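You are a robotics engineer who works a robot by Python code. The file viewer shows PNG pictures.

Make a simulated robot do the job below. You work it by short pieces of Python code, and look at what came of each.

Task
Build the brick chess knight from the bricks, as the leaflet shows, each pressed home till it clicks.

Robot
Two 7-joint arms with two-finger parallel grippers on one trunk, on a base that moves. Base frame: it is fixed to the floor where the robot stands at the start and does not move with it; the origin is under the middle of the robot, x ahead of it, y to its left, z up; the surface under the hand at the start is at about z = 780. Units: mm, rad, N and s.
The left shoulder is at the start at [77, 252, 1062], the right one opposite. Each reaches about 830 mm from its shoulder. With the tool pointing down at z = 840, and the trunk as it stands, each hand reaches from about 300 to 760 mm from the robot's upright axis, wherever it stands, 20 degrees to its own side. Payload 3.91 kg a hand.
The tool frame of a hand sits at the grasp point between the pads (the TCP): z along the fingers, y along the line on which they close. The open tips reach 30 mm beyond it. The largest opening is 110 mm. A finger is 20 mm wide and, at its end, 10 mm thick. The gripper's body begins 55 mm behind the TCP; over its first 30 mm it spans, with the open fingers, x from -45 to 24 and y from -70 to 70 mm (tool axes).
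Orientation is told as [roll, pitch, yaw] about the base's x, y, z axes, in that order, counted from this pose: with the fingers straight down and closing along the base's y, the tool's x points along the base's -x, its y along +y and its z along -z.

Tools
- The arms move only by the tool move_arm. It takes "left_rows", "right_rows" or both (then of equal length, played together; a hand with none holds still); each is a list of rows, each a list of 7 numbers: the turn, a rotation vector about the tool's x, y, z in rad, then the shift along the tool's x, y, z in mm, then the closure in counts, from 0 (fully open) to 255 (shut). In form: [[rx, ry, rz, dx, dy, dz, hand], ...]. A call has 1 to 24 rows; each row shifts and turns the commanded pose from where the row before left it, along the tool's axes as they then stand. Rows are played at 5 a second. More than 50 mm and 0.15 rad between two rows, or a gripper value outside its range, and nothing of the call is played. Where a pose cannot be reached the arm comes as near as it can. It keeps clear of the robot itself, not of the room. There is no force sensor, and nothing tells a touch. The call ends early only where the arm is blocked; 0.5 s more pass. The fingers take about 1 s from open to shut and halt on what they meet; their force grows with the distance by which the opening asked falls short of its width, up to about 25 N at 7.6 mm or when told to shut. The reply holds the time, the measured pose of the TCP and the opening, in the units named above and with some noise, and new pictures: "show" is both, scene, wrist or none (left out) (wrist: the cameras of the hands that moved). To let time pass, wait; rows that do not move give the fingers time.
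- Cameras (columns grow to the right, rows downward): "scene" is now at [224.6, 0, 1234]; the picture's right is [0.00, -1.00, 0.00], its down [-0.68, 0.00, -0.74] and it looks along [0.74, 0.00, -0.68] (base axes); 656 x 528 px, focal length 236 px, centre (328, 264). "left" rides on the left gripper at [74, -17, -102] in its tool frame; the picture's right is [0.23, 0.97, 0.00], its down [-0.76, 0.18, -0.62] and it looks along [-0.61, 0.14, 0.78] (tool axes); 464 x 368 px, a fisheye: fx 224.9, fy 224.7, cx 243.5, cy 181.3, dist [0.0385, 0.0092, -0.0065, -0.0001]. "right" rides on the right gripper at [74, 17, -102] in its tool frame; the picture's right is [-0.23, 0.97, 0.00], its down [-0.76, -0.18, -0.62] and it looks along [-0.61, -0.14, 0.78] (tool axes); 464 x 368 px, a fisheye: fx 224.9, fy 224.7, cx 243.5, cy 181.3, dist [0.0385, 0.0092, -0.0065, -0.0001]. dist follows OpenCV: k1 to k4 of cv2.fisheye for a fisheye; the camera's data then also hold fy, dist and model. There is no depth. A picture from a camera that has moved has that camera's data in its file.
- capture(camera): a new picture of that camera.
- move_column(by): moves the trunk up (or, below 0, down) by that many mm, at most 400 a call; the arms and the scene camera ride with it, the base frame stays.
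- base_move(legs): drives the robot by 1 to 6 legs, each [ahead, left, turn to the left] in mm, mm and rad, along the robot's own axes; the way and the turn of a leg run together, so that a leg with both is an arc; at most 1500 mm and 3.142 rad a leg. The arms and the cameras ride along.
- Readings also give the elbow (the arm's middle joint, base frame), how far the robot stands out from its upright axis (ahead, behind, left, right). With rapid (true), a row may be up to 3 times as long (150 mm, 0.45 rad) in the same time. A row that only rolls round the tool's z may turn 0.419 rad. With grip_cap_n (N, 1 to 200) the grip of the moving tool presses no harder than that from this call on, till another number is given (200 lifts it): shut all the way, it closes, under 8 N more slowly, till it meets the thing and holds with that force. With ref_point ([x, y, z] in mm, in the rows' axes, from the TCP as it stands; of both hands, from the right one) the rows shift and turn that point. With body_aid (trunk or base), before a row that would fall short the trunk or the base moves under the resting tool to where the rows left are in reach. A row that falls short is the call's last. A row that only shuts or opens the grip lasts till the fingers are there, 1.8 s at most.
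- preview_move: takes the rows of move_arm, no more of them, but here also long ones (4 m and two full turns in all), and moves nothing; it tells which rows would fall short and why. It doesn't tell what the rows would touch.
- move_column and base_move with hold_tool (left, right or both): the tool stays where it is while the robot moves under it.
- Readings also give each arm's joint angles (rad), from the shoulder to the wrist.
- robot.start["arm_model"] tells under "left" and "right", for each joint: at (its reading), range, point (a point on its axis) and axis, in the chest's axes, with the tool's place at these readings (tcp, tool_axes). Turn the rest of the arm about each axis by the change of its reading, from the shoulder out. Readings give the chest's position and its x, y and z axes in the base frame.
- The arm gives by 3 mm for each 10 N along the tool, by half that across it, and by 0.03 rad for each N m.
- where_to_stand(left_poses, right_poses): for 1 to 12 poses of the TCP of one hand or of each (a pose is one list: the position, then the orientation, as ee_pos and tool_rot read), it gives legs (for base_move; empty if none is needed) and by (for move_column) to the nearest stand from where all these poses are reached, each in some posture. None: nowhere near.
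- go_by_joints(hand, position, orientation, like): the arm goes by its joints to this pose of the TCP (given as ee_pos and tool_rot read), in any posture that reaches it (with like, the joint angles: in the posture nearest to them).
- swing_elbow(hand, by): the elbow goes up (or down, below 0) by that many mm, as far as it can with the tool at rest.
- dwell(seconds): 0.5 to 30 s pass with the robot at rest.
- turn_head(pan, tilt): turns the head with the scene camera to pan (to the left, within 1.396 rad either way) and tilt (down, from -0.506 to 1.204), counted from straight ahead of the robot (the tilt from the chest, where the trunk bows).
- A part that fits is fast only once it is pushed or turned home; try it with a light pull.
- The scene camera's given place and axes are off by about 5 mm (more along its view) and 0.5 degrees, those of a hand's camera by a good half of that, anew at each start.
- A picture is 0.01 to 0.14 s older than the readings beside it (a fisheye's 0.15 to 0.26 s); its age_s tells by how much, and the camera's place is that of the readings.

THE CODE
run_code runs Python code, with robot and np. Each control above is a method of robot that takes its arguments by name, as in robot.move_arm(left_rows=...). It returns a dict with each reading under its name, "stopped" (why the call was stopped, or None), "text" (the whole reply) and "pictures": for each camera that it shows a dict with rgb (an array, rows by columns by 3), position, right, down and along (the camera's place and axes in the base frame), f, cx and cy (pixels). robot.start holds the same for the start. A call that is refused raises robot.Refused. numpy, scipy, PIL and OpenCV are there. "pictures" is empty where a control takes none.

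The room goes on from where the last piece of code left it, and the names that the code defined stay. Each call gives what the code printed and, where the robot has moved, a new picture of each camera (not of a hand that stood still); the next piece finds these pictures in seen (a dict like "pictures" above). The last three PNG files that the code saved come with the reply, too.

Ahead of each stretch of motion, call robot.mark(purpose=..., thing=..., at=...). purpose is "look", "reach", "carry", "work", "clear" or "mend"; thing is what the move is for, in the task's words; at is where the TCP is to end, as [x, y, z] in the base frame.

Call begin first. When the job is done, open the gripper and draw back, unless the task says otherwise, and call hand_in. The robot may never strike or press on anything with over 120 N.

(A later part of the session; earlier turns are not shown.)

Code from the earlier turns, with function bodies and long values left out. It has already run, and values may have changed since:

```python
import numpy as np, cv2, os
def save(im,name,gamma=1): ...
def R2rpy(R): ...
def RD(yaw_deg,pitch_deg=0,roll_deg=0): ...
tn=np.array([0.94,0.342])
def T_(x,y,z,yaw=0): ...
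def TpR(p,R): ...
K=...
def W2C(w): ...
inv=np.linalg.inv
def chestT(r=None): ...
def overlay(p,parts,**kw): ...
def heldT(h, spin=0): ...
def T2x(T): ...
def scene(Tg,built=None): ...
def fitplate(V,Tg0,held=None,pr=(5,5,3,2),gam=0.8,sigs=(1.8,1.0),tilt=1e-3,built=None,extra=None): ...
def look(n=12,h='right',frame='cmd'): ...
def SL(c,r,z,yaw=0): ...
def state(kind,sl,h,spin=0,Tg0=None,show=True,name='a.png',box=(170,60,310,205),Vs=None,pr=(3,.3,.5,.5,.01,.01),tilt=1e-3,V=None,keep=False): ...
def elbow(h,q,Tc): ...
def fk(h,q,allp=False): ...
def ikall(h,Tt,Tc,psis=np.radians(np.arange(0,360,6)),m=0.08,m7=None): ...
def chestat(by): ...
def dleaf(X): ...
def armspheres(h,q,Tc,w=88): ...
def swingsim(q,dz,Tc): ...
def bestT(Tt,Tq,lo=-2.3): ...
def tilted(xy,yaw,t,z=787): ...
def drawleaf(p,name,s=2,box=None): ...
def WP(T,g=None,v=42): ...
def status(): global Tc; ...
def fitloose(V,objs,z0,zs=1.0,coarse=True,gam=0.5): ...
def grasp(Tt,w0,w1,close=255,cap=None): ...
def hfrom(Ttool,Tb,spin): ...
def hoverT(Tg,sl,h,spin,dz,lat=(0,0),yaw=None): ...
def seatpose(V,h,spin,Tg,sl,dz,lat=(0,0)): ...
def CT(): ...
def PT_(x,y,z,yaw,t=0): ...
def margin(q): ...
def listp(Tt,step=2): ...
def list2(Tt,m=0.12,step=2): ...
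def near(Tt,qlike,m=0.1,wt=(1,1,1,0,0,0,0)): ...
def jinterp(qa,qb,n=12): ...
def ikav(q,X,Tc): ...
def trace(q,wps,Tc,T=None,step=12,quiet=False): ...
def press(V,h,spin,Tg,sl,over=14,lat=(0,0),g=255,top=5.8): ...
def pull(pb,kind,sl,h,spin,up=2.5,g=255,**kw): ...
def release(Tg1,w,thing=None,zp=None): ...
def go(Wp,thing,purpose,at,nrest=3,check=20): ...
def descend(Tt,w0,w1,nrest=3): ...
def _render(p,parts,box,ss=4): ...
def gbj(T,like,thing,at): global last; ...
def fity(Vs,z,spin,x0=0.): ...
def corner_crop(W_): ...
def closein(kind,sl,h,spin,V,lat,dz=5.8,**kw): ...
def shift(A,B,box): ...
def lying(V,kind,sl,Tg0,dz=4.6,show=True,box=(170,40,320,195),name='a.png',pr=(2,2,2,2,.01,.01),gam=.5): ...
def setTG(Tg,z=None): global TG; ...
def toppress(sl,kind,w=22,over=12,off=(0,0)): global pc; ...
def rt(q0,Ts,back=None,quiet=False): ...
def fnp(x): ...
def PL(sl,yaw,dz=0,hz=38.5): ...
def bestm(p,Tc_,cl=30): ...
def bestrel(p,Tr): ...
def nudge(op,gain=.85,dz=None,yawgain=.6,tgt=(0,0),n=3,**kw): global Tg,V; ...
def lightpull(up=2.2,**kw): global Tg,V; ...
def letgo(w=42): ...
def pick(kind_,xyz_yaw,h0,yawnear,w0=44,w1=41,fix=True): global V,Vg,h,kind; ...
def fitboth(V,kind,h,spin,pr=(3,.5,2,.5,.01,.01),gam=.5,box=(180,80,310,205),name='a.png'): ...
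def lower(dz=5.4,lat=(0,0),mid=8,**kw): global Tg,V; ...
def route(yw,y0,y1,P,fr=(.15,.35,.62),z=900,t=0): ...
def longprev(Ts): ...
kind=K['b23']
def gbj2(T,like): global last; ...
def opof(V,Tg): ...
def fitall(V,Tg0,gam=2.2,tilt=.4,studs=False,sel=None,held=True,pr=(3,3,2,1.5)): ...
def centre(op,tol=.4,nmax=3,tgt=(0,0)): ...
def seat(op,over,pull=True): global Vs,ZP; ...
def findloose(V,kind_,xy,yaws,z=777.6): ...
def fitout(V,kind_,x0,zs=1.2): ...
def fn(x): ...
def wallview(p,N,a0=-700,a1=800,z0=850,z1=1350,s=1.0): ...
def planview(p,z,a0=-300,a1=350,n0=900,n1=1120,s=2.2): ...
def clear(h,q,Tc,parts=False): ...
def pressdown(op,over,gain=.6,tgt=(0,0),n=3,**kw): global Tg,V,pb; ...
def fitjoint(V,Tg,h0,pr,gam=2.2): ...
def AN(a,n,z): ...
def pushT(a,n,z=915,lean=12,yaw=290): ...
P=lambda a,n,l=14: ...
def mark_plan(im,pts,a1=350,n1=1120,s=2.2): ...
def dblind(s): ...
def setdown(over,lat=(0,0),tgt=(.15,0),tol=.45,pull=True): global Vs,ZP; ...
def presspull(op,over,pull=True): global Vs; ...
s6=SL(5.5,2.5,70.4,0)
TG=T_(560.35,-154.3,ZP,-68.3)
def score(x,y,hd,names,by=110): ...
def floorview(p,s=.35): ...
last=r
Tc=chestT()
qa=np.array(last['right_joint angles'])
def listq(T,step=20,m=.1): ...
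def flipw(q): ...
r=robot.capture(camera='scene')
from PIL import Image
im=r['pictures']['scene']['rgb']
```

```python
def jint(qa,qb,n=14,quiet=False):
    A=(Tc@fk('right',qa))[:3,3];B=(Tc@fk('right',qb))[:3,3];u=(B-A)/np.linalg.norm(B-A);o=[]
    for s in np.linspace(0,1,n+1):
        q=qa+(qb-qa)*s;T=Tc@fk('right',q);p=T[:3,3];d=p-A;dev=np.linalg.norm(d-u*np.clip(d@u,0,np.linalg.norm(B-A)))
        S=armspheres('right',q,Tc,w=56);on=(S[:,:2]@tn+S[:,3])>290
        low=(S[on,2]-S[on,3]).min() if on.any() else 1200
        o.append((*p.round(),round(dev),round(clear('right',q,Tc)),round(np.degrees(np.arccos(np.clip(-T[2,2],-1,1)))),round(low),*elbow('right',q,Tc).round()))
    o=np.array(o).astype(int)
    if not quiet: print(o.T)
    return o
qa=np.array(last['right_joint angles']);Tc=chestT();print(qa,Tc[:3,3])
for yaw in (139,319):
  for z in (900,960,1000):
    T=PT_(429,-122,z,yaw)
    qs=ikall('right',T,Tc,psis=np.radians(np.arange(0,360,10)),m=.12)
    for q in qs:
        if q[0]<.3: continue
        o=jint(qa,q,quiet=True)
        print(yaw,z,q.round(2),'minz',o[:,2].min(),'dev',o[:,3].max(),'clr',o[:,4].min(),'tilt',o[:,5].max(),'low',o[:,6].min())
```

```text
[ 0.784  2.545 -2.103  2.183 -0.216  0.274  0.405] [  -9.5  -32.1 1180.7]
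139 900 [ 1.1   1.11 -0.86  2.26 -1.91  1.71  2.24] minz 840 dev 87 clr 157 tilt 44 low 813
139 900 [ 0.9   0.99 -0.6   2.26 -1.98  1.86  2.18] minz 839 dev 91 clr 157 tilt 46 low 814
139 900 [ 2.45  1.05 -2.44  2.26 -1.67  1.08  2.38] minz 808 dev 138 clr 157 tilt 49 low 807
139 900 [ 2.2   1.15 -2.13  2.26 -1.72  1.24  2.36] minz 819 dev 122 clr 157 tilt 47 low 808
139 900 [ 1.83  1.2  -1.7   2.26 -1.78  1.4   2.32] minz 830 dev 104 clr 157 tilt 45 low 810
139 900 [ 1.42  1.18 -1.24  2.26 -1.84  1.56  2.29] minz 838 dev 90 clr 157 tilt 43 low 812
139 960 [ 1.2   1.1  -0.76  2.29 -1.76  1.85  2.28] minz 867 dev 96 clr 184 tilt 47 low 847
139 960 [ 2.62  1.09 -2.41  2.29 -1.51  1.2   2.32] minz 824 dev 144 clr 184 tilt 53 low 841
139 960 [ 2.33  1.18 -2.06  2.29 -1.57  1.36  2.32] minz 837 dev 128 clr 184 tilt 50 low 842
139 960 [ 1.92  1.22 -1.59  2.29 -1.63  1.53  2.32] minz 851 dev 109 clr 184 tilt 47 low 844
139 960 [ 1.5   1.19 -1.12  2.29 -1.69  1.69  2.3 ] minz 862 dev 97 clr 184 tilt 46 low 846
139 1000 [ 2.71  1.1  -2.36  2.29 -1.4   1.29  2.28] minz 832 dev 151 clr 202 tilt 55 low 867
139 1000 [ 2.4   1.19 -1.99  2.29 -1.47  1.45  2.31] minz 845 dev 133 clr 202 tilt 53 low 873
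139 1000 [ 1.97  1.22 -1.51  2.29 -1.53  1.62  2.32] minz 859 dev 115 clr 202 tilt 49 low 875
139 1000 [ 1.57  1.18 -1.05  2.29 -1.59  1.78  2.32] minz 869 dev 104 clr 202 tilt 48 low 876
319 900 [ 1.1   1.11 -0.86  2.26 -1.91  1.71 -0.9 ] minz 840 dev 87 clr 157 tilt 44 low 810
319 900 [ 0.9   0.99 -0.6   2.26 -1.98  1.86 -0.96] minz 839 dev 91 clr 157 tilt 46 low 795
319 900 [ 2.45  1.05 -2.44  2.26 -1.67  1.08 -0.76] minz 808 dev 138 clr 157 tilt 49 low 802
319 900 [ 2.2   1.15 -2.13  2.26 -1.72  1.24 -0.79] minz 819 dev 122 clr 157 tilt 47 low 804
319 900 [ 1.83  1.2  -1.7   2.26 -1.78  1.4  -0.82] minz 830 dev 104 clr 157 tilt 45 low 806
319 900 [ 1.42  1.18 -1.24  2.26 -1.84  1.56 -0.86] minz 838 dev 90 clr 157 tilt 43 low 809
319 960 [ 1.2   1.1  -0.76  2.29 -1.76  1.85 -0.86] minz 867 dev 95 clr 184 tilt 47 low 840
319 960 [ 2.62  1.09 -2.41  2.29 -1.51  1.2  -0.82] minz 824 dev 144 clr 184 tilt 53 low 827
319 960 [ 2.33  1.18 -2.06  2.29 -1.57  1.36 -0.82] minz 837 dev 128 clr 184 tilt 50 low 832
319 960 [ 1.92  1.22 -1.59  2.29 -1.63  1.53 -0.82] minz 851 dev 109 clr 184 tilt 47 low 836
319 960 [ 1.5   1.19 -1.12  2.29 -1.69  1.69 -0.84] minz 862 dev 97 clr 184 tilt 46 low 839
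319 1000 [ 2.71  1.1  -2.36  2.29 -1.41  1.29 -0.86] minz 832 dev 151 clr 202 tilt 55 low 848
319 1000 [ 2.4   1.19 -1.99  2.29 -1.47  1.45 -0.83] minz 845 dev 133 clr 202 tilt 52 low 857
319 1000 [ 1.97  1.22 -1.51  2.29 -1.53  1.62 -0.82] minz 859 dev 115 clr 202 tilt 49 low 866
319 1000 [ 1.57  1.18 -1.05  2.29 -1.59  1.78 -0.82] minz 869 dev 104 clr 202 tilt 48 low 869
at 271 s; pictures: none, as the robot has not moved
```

```python
listq(CT(),step=10,m=.01)
print(elbow('right',qa,Tc).round())
T=PT_(429,-122,900,139);qb=near(T,np.array([1.35,1.17,-1.15,2.26,-1.85,1.59,2.28]));jint(qa,qb)
```

```text
[ 1.23  0.82  2.04  2.19  1.91  1.94 -0.86] m 0.07 j6 clr 423 E [ 390. -393. 1022.]
   [ 1.43  0.88  1.97  2.19  1.83  1.79 -0.91] m 0.22 j6 clr 435 E [ 408. -398. 1065.]
   [ 1.66  0.93  1.88  2.19  1.75  1.63 -0.95] m 0.32 j4 clr 451 E [ 419. -403. 1111.]
   [ 1.91  0.97  1.77  2.19  1.68  1.47 -0.97] m 0.32 j4 clr 472 E [ 421. -410. 1157.]
   [-0.96  2.15 -1.5   2.19  1.61  1.31 -0.98] m 0.19 j1 clr 494 E [ 415. -417. 1203.]
   [ 2.18  0.99  1.64  2.19  1.61  1.31 -0.98] m 0.32 j4 clr 494 E [ 415. -417. 1203.]
   [-0.69  2.15 -1.64  2.19  1.55  1.15 -0.98] m 0.32 j4 clr 517 E [ 402. -425. 1247.]
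   [ 2.45  0.99  1.5   2.19  1.55  1.15 -0.98] m 0.32 j4 clr 517 E [ 402. -425. 1247.]
   [-0.42  2.17 -1.78  2.19  1.47  0.99 -0.97] m 0.32 j4 clr 537 E [ 381. -433. 1289.]
   [ 2.72  0.97  1.37  2.19  1.47  0.99 -0.97] m 0.25 j1 clr 537 E [ 381. -433. 1289.]
   [-0.17  2.21 -1.89  2.19  1.38  0.83 -0.94] m 0.32 j4 clr 546 E [ 353. -442. 1325.]
   [ 0.05  2.26 -1.98  2.19  1.27  0.68 -0.89] m 0.30 j2 clr 546 E [ 318. -450. 1357.]
   [ 0.26  2.33 -2.04  2.19  1.12  0.53 -0.78] m 0.24 j2 clr 546 E [ 279. -457. 1381.]
   [ 0.44  2.4  -2.08  2.19  0.87  0.39 -0.59] m 0.17 j2 clr 546 E [ 236. -464. 1399.]
   [ 0.61  2.47 -2.1   2.19  0.45  0.3  -0.21] m 0.09 j2 clr 546 E [ 191. -470. 1409.]
   [ 0.77  2.55 -2.11  2.19 -0.18  0.27  0.36] m 0.02 j2 clr 546 E [ 144. -475. 1411.]
   [-1.05  0.1   1.46  2.19 -1.72  1.56  1.36] m 0.10 j1 clr 546 E [-115. -459. 1132.]
   [-0.9   0.09  1.53  2.19 -1.79  1.71  1.33] m 0.25 j1 clr 546 E [-110. -452. 1085.]
   [-0.75  0.09  1.61  2.19 -1.87  1.87  1.29] m 0.14 j6 clr 546 E [ -96. -444. 1041.]
[ 142. -477. 1409.]
[[ 169  193  210  223  232  240  249  260  274  294  317  343  372  401  429]
 [-583 -537 -491 -448 -409 -374 -345 -319 -295 -271 -246 -219 -189 -156 -122]
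 [ 931  902  880  866  856  850  845  842  839  838  840  846  857  875  900]
 [   0   26   46   60   71   80   86   89   89   85   79   67   51   29    0]
 [ 546  546  546  522  477  436  398  362  328  295  263  234  206  183  157]
 [   0   11   20   28   35   40   43   43   42   38   33   26   18    9    0]
 [1200 1200 1200 1200 1200 1200 1200 1200  925  848  854  850  812  832  861]
 [ 142  156  172  188  205  224  243  263  283  303  324  343  363  381  397]
 [-477 -498 -515 -529 -539 -545 -547 -544 -538 -528 -515 -498 -477 -454 -429]
 [1409 1385 1359 1332 1305 1277 1250 1224 1198 1175 1154 1134 1118 1104 1093]]
at 271 s; pictures: none, as the robot has not moved
```

```python
for P in [(200,-530,1000,100),(230,-480,1020,110),(260,-450,1020,120),(300,-450,1000,120),(300,-400,1040,130)]:
    q1=trace(qa,[PT_(*P)],Tc)
    for yaw in (139,319):
        T=PT_(429,-122,880,yaw);qb=near(T,np.array([1.2,1.12,-1.,2.26,-1.85,1.59,2.28]))
        o=jint(q1,qb,n=28,quiet=True);print('    ',yaw,qb.round(2),'minz',o[:,2].min(),'dev',o[:,3].max(),'clr',o[:,4].min(),'tilt',o[:,5].max(),'low',o[:,6].min())
```

```text
to [ 200. -530. 1000.] arm 546 hand 631 j2 0.00 err 0.027 dq 0.26 [-0.06  2.57 -1.91  2.37  1.09  0.71 -0.96] E [ 330. -363. 1414.]
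     139 [ 1.19  1.14 -1.03  2.24 -1.92  1.61  2.25] minz 842 dev 165 clr 148 tilt 84 low 805
     319 [ 1.19  1.14 -1.03  2.24 -1.92  1.61 -0.89] minz 842 dev 165 clr 148 tilt 84 low 804
  to [ 230. -480. 1020.] arm 379 hand 588 j2 0.00 err 0.032 dq 0.26 [-1.01  2.57 -1.75  2.5   1.41  1.52 -1.3 ] E [ 461. -288. 1220.]
     139 [ 1.19  1.14 -1.03  2.24 -1.92  1.61  2.25] minz 836 dev 199 clr 148 tilt 121 low 811
     319 [ 1.19  1.14 -1.03  2.24 -1.92  1.61 -0.89] minz 836 dev 199 clr 148 tilt 121 low 792
  to [ 260. -450. 1020.] arm 360 hand 578 j2 0.00 err 0.129 dq 0.31 [-1.15  2.57 -1.73  2.51  1.44  1.67 -1.38] E [ 465. -286. 1182.]
     139 [ 1.19  1.14 -1.03  2.24 -1.92  1.61  2.25] minz 836 dev 200 clr 148 tilt 126 low 810
     319 [ 1.19  1.14 -1.03  2.24 -1.92  1.61 -0.89] minz 836 dev 200 clr 148 tilt 126 low 810
  to [ 300. -450. 1000.] arm 546 hand 474 j2 0.00 err 0.243 dq 0.45 [ 0.34  2.57 -1.42  2.49  0.05  0.32  0.1 ] E [ 256. -407. 1435.]
     139 [ 1.19  1.14 -1.03  2.24 -1.92  1.61  2.25] minz 853 dev 97 clr 148 tilt 50 low 811
     319 [ 1.19  1.14 -1.03  2.24 -1.92  1.61 -0.89] minz 853 dev 97 clr 148 tilt 50 low 805
  to [ 300. -400. 1040.] arm 360 hand 575 j2 0.00 err 0.264 dq 0.33 [-1.15  2.57 -1.83  2.51  1.35  1.77 -1.41] E [ 465. -285. 1185.]
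     139 [ 1.19  1.14 -1.03  2.24 -1.92  1.61  2.25] minz 834 dev 194 clr 148 tilt 130 low 809
     319 [ 1.19  1.14 -1.03  2.24 -1.92  1.61 -0.89] minz 834 dev 194 clr 148 tilt 130 low 809
at 271 s; pictures: none, as the robot has not moved
```

```python
for P in [(340,-230,870),(360,-200,880),(380,-180,880),(400,-160,890),(380,-250,880),(350,-280,880),(400,-220,880)]:
    for yaw in (139,319):
        T=PT_(*P,yaw)
        try: qb=near(T,np.array([1.1,1.12,-.9,2.26,-1.85,1.59,2.28]))
        except Exception as e: print(P,'none');continue
        o=jint(qa,qb,n=28,quiet=True);print(P,yaw,qb.round(2),'minz',o[:,2].min(),'sink',P[2]-o[:,2].min(),'dev',o[:,3].max(),'clr',o[:,4].min(),'tilt',o[:,5].max(),'low',o[:,6].min())
print(robot.preview_move(right_rows=[[0,0,0,0,0,0,W2C(46)]])['text'])
```

```text
(340, -230, 870) none
(340, -230, 870) none
(360, -200, 880) none
(360, -200, 880) none
(380, -180, 880) none
(380, -180, 880) none
(400, -160, 890) 139 [ 1.07  1.29 -0.94  2.38 -1.91  1.56  2.27] minz 849 sink 41 dev 78 clr 196 tilt 42 low 819
(400, -160, 890) 319 [ 1.07  1.29 -0.94  2.38 -1.91  1.56 -0.87] minz 849 sink 41 dev 78 clr 196 tilt 42 low 818
(380, -250, 880) none
(380, -250, 880) none
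(350, -280, 880) none
(350, -280, 880) none
(400, -220, 880) 139 [ 0.81  1.53 -0.8   2.41 -1.89  1.34  2.14] minz 855 sink 25 dev 62 clr 238 tilt 35 low 824
(400, -220, 880) 319 [ 0.81  1.53 -0.8   2.41 -1.89  1.34 -1.  ] minz 855 sink 25 dev 62 clr 238 tilt 35 low 817
every row is in reach
at 271 s; pictures: scene
```

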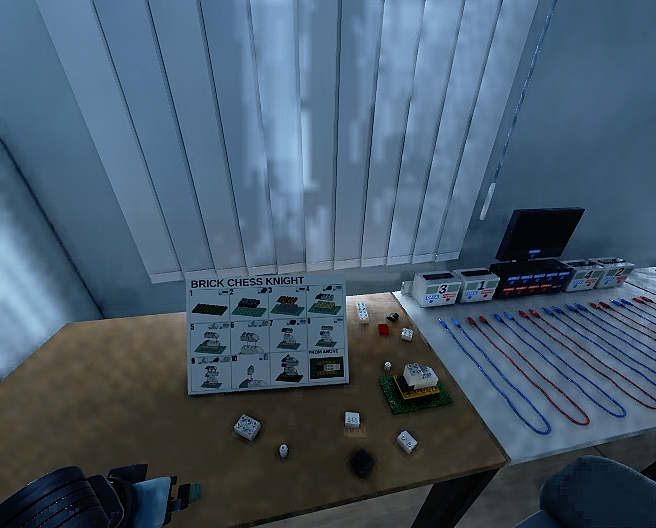

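```python
T=PT_(405,-185,890,139);qb=near(T,np.array([1.0,1.35,-.9,2.38,-1.9,1.5,2.2]));o=jint(qa,qb)
print(qb.round(2));trace(qb,[PT_(429,-122,864,139)],Tc)
THING='white 2x2 slope'
if o[:,6].min()>=817 and 890-o[:,2].min()<46:
    robot.mark(purpose='reach',thing=THING,at=[429.,-122.,816.])
    gbj2(T,qb)
```

```text
[[ 169  195  212  224  231  237  243  251  263  278  298  322  348  376  405]
 [-583 -540 -496 -456 -420 -390 -364 -341 -321 -302 -282 -260 -236 -211 -185]
 [ 931  908  891  880  872  867  863  860  857  854  853  855  861  873  890]
 [   0   18   32   43   53   61   68   72   73   71   65   55   42   24    0]
 [ 546  546  546  529  488  451  417  387  359  332  305  280  255  234  211]
 [   0    9   18   25   31   36   39   40   38   35   31   25   17    9    0]
 [1200 1200 1200 1200 1200 1200 1200 1200 1200  953  868  874  869  830  851]
 [ 142  159  175  192  208  225  241  257  272  287  301  315  328  339  351]
 [-477 -492 -506 -517 -526 -532 -536 -538 -537 -534 -529 -521 -512 -500 -487]
 [1409 1391 1371 1351 1330 1308 1285 1262 1240 1217 1195 1173 1152 1132 1112]]
[ 0.98  1.38 -0.87  2.39 -1.89  1.5   2.2 ]
  to [ 429. -122.  864.] arm 227 hand 142 j4 0.15 err 0.000 dq 0.05 [ 1.05  1.1  -0.92  2.22 -1.99  1.63  2.22] E [ 381. -427. 1047.]
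274.0 None [404.9, -184.9, 890.8] [ -0.1   0.  138.9] [0.949, 1.384, -0.84, 2.386, -1.885, 1.497, 2.196] 46.5
clear arm 293 hand 212 chest [-9.5, -32.0, 1180.8] Lelbow along 407 fk-read [ 0.8 -1.9 -1. ]
at 274 s; pictures: scene, right
```

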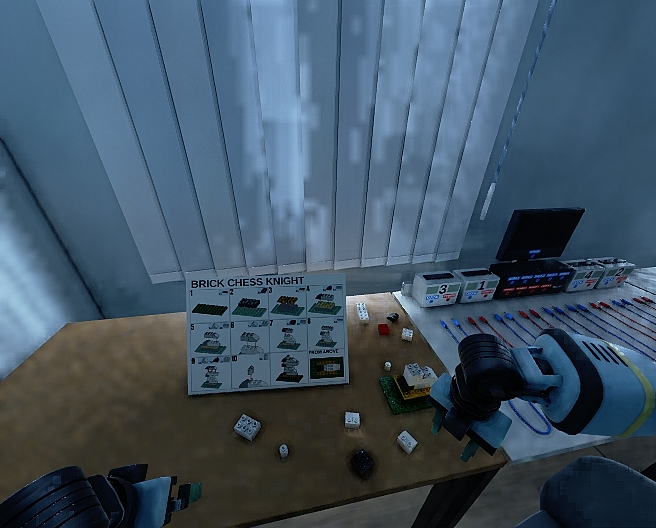

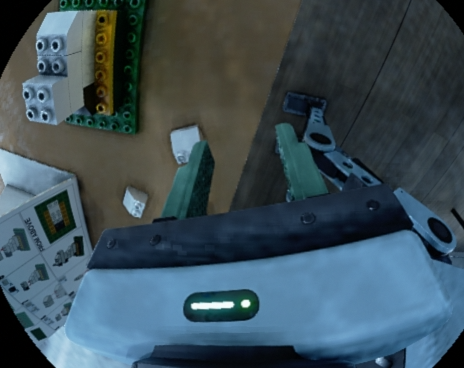

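```python
go([(PT_(429,-122,862,139),W2C(48),42)],THING,'reach',[429,-122,816])
V=look(14)
x,ov=findloose(V,K['sl'],(429,-122),[-41,-30,-52])
x=fitout(V,K['sl'],[x[0],x[1],777.6,x[2]])
save(overlay(V,[('o',K['sl'],T_(*x))],s=8),'a.png')
print(V['read'][:3,3]-V['cmd'][:3,3])
```

```text
sim worst clear 141 margin 0.15 err 0.000 dq 0.05 q6min 1.53 [ 1.03  1.09 -0.9   2.22 -2.    1.64  2.21]
right t 275.0 pos [ 428.5 -122.1  863.1] err [-0.5 -0.1  1.1] rpy [  0.2  -0.2 138.8] rerr [ 0.02  0.29 -0.23] w 47.7 q [1.019, 1.098, -0.883, 2.211, -1.993, 1.639, 2.203]
clear arm 226 hand 142 chest [-9.5, -32.0, 1180.8] Lelbow along 407 fk-read [ 2.2 -3.  -1.1]
[(0.94, [428.5, -119.1, -40.7]), (0.94, [428.5, -119.1, -40.6]), (0.94, [428.5, -119.1, -40.6])]
linear outline [ 427.76 -117.91  774.8   -40.58] [0.08 0.13 0.3  0.16] [0.94]
[-0.5 -0.1  1.1]
at 275 s; pictures: scene, right, a.png
```

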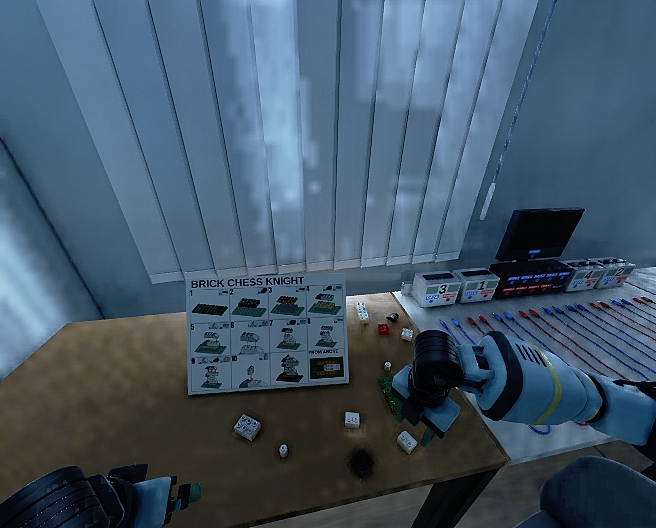

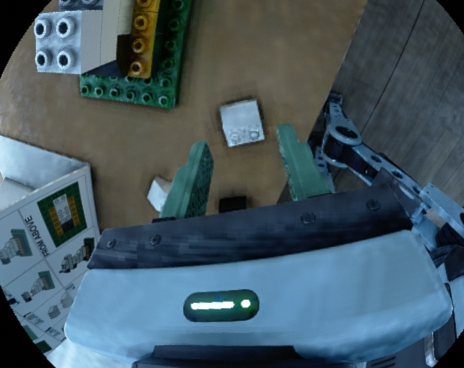

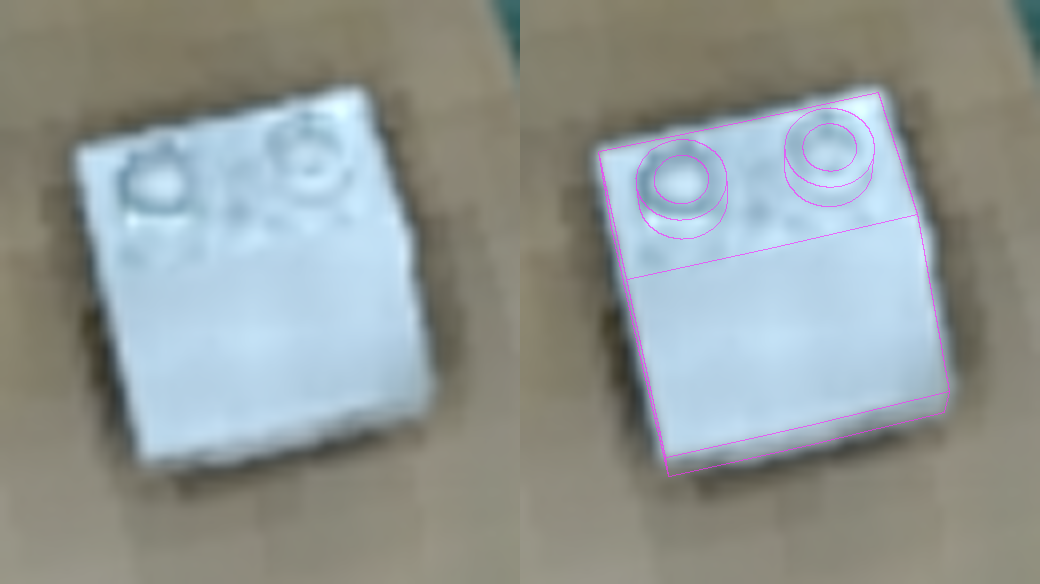

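```python
x=fitout(V,K['sl'],[428,-118.4,776.0,-40.6],zs=.05)
Tg_,xx,sd,q=fitplate(V,TG,None,pr=(8,8,2,2),gam=.5,sigs=(3,2,1.2));print(T2x(Tg_).round(2),sd.round(2),q)
save(overlay(V,scene(Tg_),s=4,box=(20,0,220,130)),'b.png')
spin=180;sl=SL(5.5,2.5,70.4,0)
hh,hb=pick(K['sl'],x,[2,-.35,38.5,0,0,0],139,fix=False)
```

```text
linear outline [ 428.03 -118.48  775.98  -40.69] [0.04 0.05 0.05 0.16] [0.94]
[ 558.4  -149.86  775.5   -68.42] [0.05 0.05 0.08 0.05 0.   0.  ] [0.84]
right t 276.5 pos [ 427.1 -117.8  814.3] err [ 0.8 -0.4 -0.2] rpy [  0.   -0.1 139.3] rerr [ 0.04  0.04 -0.03] w 40.6 q [0.949, 1.047, -0.937, 2.142, -2.108, 1.559, 2.178]
right t 277.5 pos [ 427.1 -117.8  814.3] err [ 0.8 -0.4 -0.2] rpy [  0.   -0.1 139.3] rerr [ 0.04  0.04 -0.03] w 30.9 q [0.949, 1.047, -0.937, 2.142, -2.108, 1.559, 2.178]
clear arm 203 hand 127 chest [-9.5, -32.1, 1180.7] Lelbow along 407 fk-read [-0.2 -0.9 -0.7]
studs [ 2.76 -0.46 37.76 -0.56] [0.98 0.36 1.42 0.47] [0.43] outline [ 3.28 -0.55 37.35 -0.56] [0.21 0.13 0.4  0.28] [0.82]
at 278 s; pictures: scene, right, b.png, a.png
```

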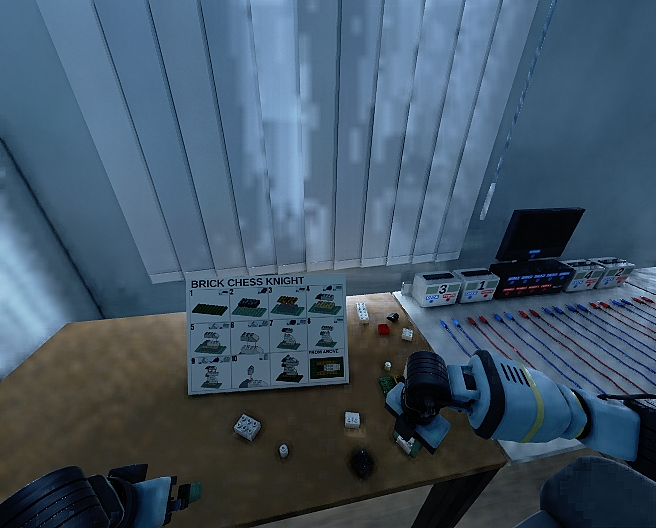

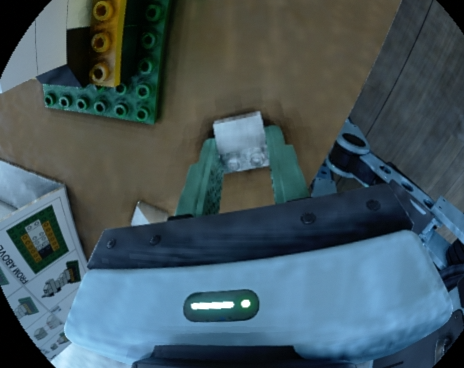

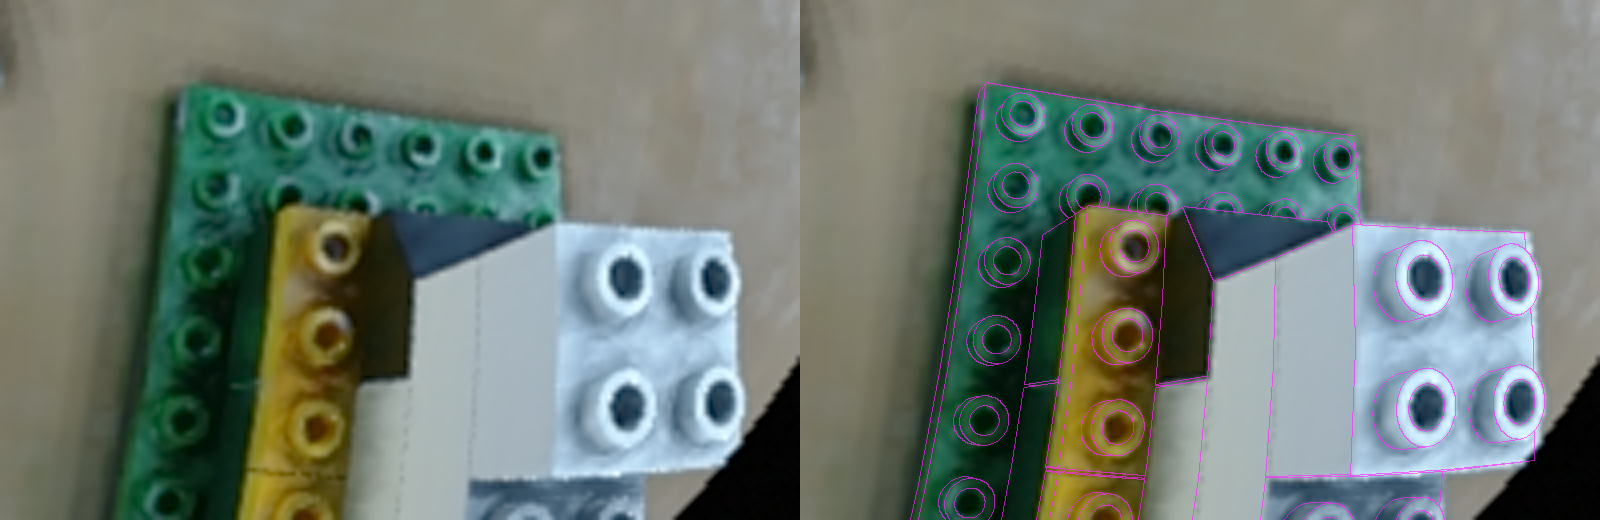

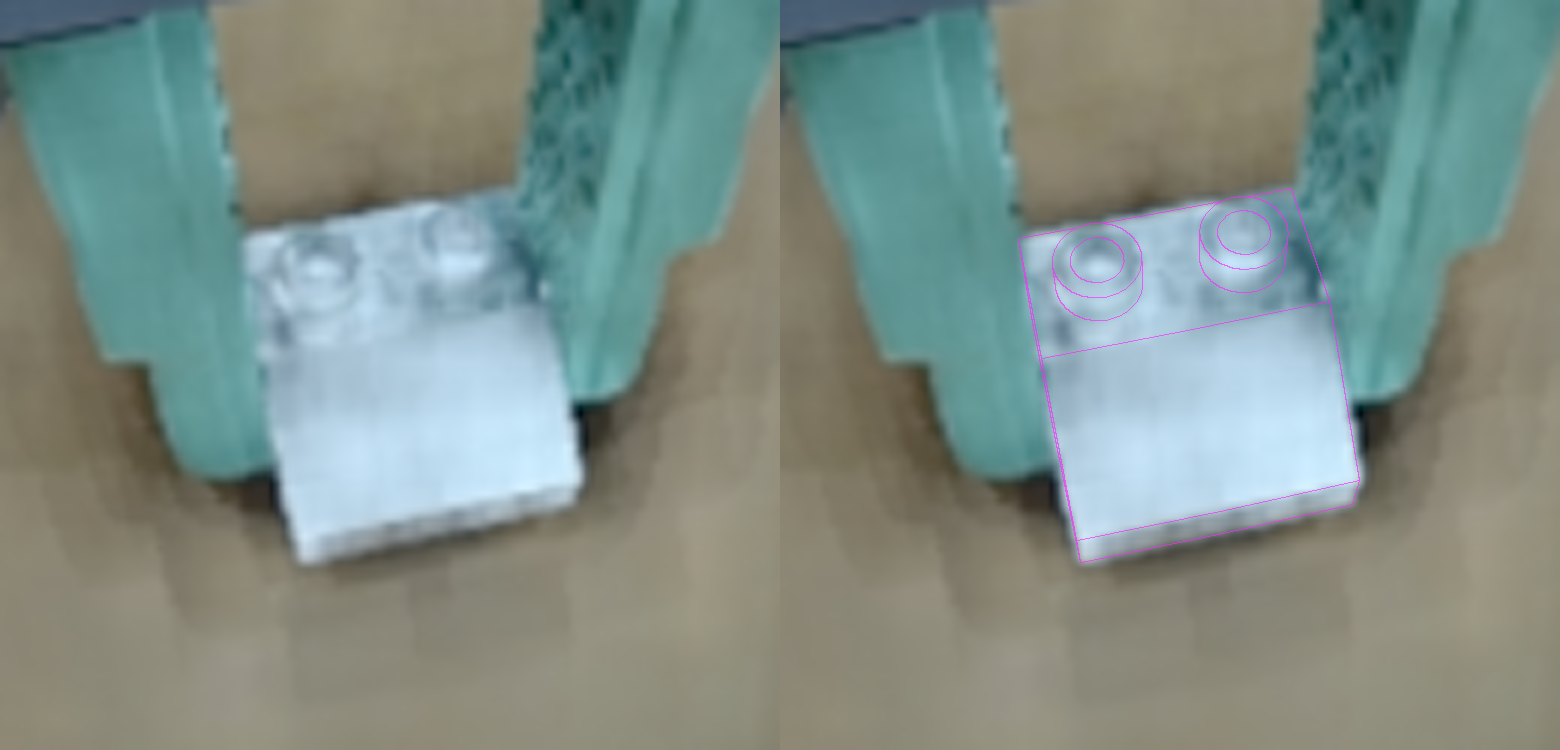

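```python
h=np.array([3.0,-.48,37.7,-.56,0,0]);TG=T_(558.2,-150.2,776.7,-68.4)
Th=TG@T_(5,0,13)@sl@inv(heldT(h,spin));p=Th[:3,3];print(p,np.degrees(R2rpy(Th[:3,:3])))
go([(PT_(432,-121,850,137),255,36),(PT_(480,-150,912,125),255,44),(TpR(p+[-25,-6,20],RD(114)),255,40),(TpR(p+[0,0,8],Th[:3,:3]),255,28),(Th,255,10)],THING,'carry',(TG@sl@inv(heldT(h,spin)))[:3,3])
V=look(20)
hh,hb=fitboth(V,kind,h,spin,name='b.png')
BOX=(170,50,320,205)
V,h_,Tg,op=state(kind,sl,h,spin,keep=True,box=BOX,V=V)
```

```text
[ 564.35448827 -167.12795705  897.8       ] [  0.     0.   112.16]
sim worst clear 130 margin 0.30 err 0.000 dq 0.06 q6min 1.58 [ 1.14  1.1  -0.76  1.8  -1.9   1.68  2.25]
right t 280.0 pos [ 565.3 -167.5  896.8] err [ 0.9 -0.4 -1. ] rpy [ -0.2   0.  112.2] rerr [ 0.06 -0.16  0.08] w 30.9 q [1.145, 1.105, -0.77, 1.799, -1.895, 1.672, 2.246]
clear arm 197 hand 142 chest [-9.6, -32.1, 1180.9] Lelbow along 407 fk-read [ 0.  -1.7 -0.4]
studs [ 3.26 -0.41 37.31  0.44] [0.81 0.28 1.2  0.47] [0.62] outline [ 2.78 -0.55 38.05  0.19] [0.14 0.1  0.32 0.21] [0.8]
held [ 3.   -0.48 37.7  -0.56  0.    0.  ] None plate [ 559.36 -151.92  777.78  -68.99   -0.      0.  ] [0.74] 
  OFFSET (plate axes) [ 2.98 -0.25 11.92  0.59] read-cmd [ 0.9 -0.4 -1. ]
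at 280 s; pictures: scene, right, b.png, a.png
```

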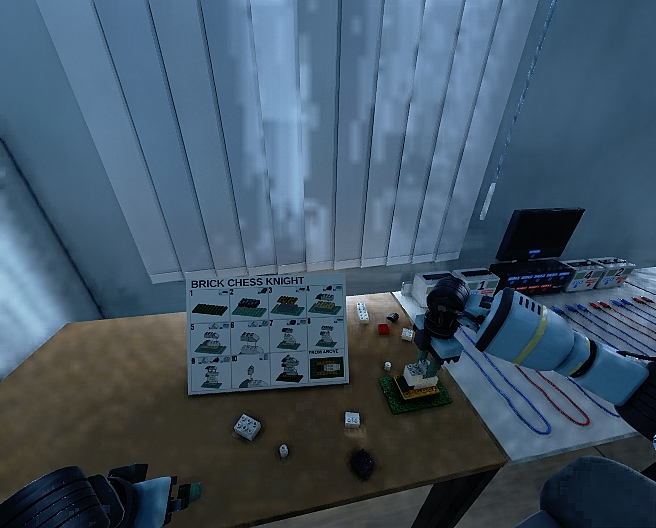

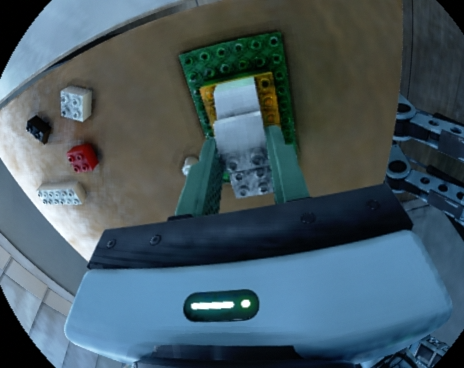

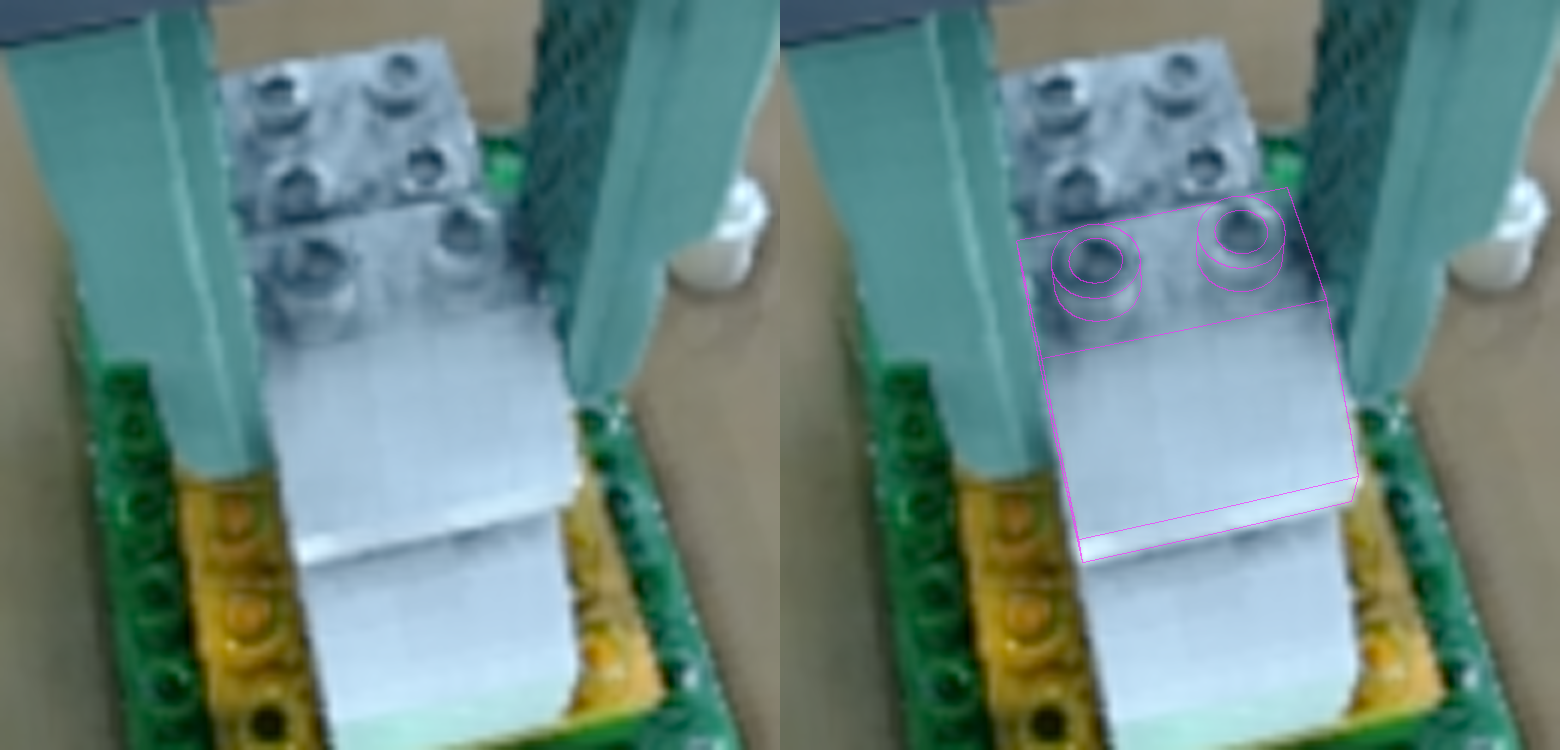

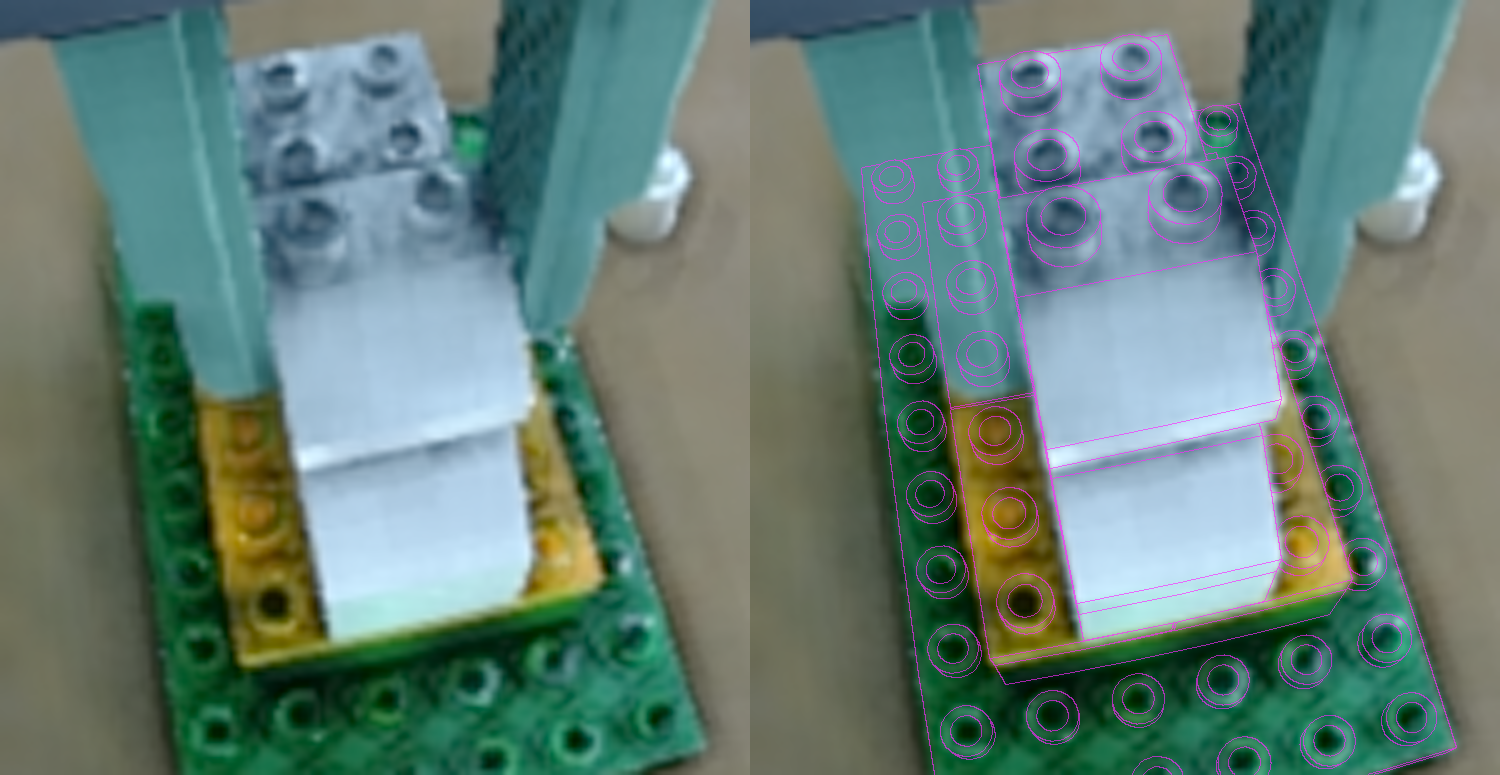

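```python
h=np.array([2.95,-.48,37.8,.1,0,0]);ZP=777.8;print(setTG(Tg))
op=setdown(9,tgt=(.15,0))
```

```text
[ 559.36 -151.93  777.8   -68.99]
right t 281.1 pos [ 564.  -164.7  891.6] err [ 0.3 -0.3  0. ] rpy [ -0.2  -0.1 110.9] rerr [ 0.14 -0.19 -0.05] w 30.9 q [1.138, 1.094, -0.775, 1.794, -1.908, 1.663, 2.272]
held [ 2.95 -0.48 37.8   0.1   0.    0.  ] None plate [ 559.06 -152.29  777.    -69.1    -0.      0.  ] [0.73] 
  OFFSET (plate axes) [-0.08  0.44  6.4   0.12] read-cmd [ 0.3 -0.3  0. ]
right t 282.0 pos [ 563.4 -163.7  887.5] err [-0.   1.  -0.5] rpy [ -0.2  -0.1 111. ] rerr [ 0.14 -0.19  0.11] w 30.9 q [1.134, 1.093, -0.777, 1.791, -1.911, 1.658, 2.269]
held [ 2.95 -0.48 37.8   0.1   0.    0.  ] None plate [ 559.2  -152.87  776.81  -69.     -0.      0.  ] [0.69] 
  OFFSET (plate axes) [-0.51  0.18  2.98 -0.03] read-cmd [-0.   1.  -0.5]
DRIFTED
at 282 s; pictures: scene, right, a.png
```

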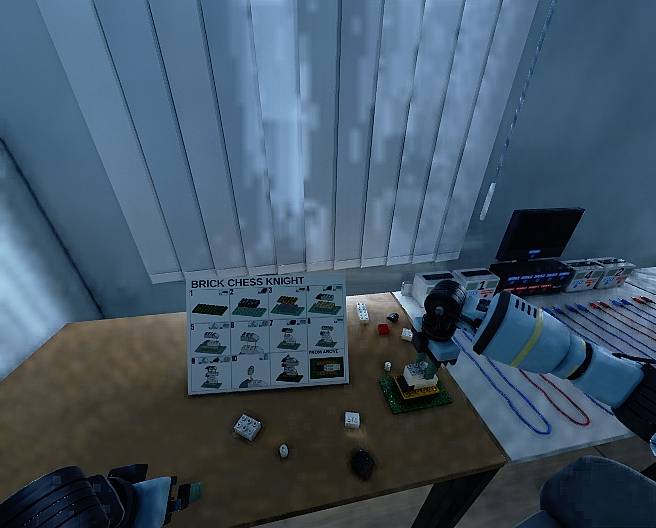

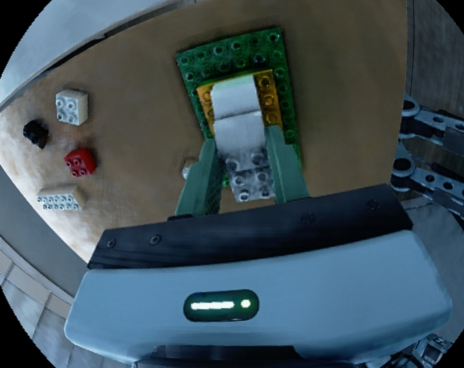

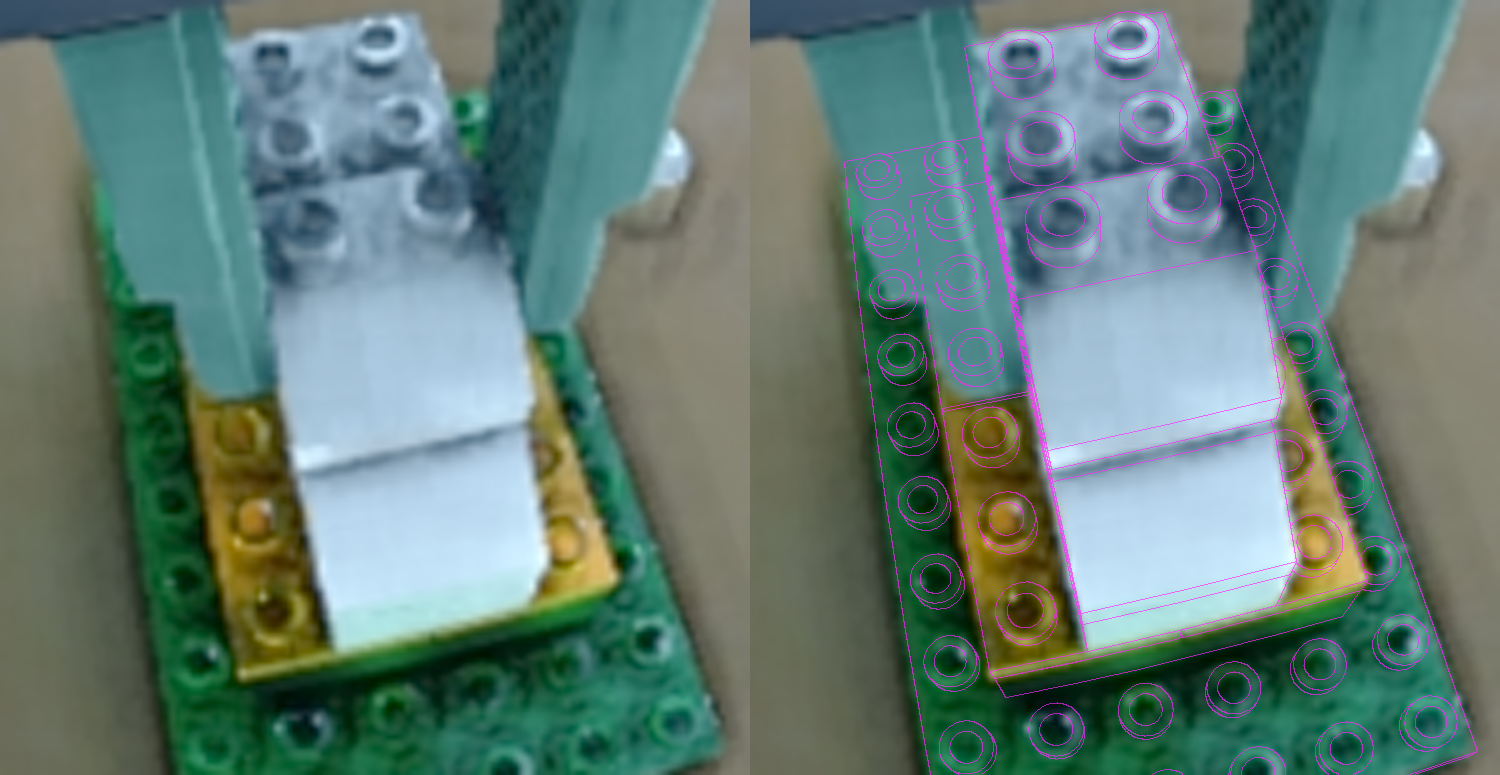

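```python
ZP=776.9
op=presspull(op,9)
```

```text
right t 283.5 pos [ 564.  -164.6  885. ] err [0.6 0.1 8.9] rpy [ -0.3  -0.1 111. ] rerr [ 0.16 -0.25  0.11] w 30.9 q [1.126, 1.089, -0.778, 1.784, -1.918, 1.648, 2.264]
held [ 2.95 -0.48 37.8   0.1   0.    0.  ] None plate [ 559.27 -152.72  768.23  -69.26   -0.      0.  ] [0.69] 
  OFFSET (plate axes) [-0.4   0.14 -0.33  0.23] read-cmd [0.6 0.1 8.9]
studs [ 3.13 -0.52 37.19 -0.12] [0.62 0.2  0.97 0.45] [0.69] outline [ 4.24 -0.38 37.13 -0.27] [0.25 0.19 0.53 0.34] [0.57]
w 30.9
held [ 2.95 -0.48 37.8   0.1   0.    0.  ] None plate [ 559.23 -152.86  779.85  -69.24   -0.      0.  ] [0.72] 
  OFFSET (plate axes) [-0.51  0.22 -0.75  0.21] read-cmd [ 0.7 -0.4  0.8]
build lifted by 3.0
at 285 s; pictures: scene, a.png, b.png
```

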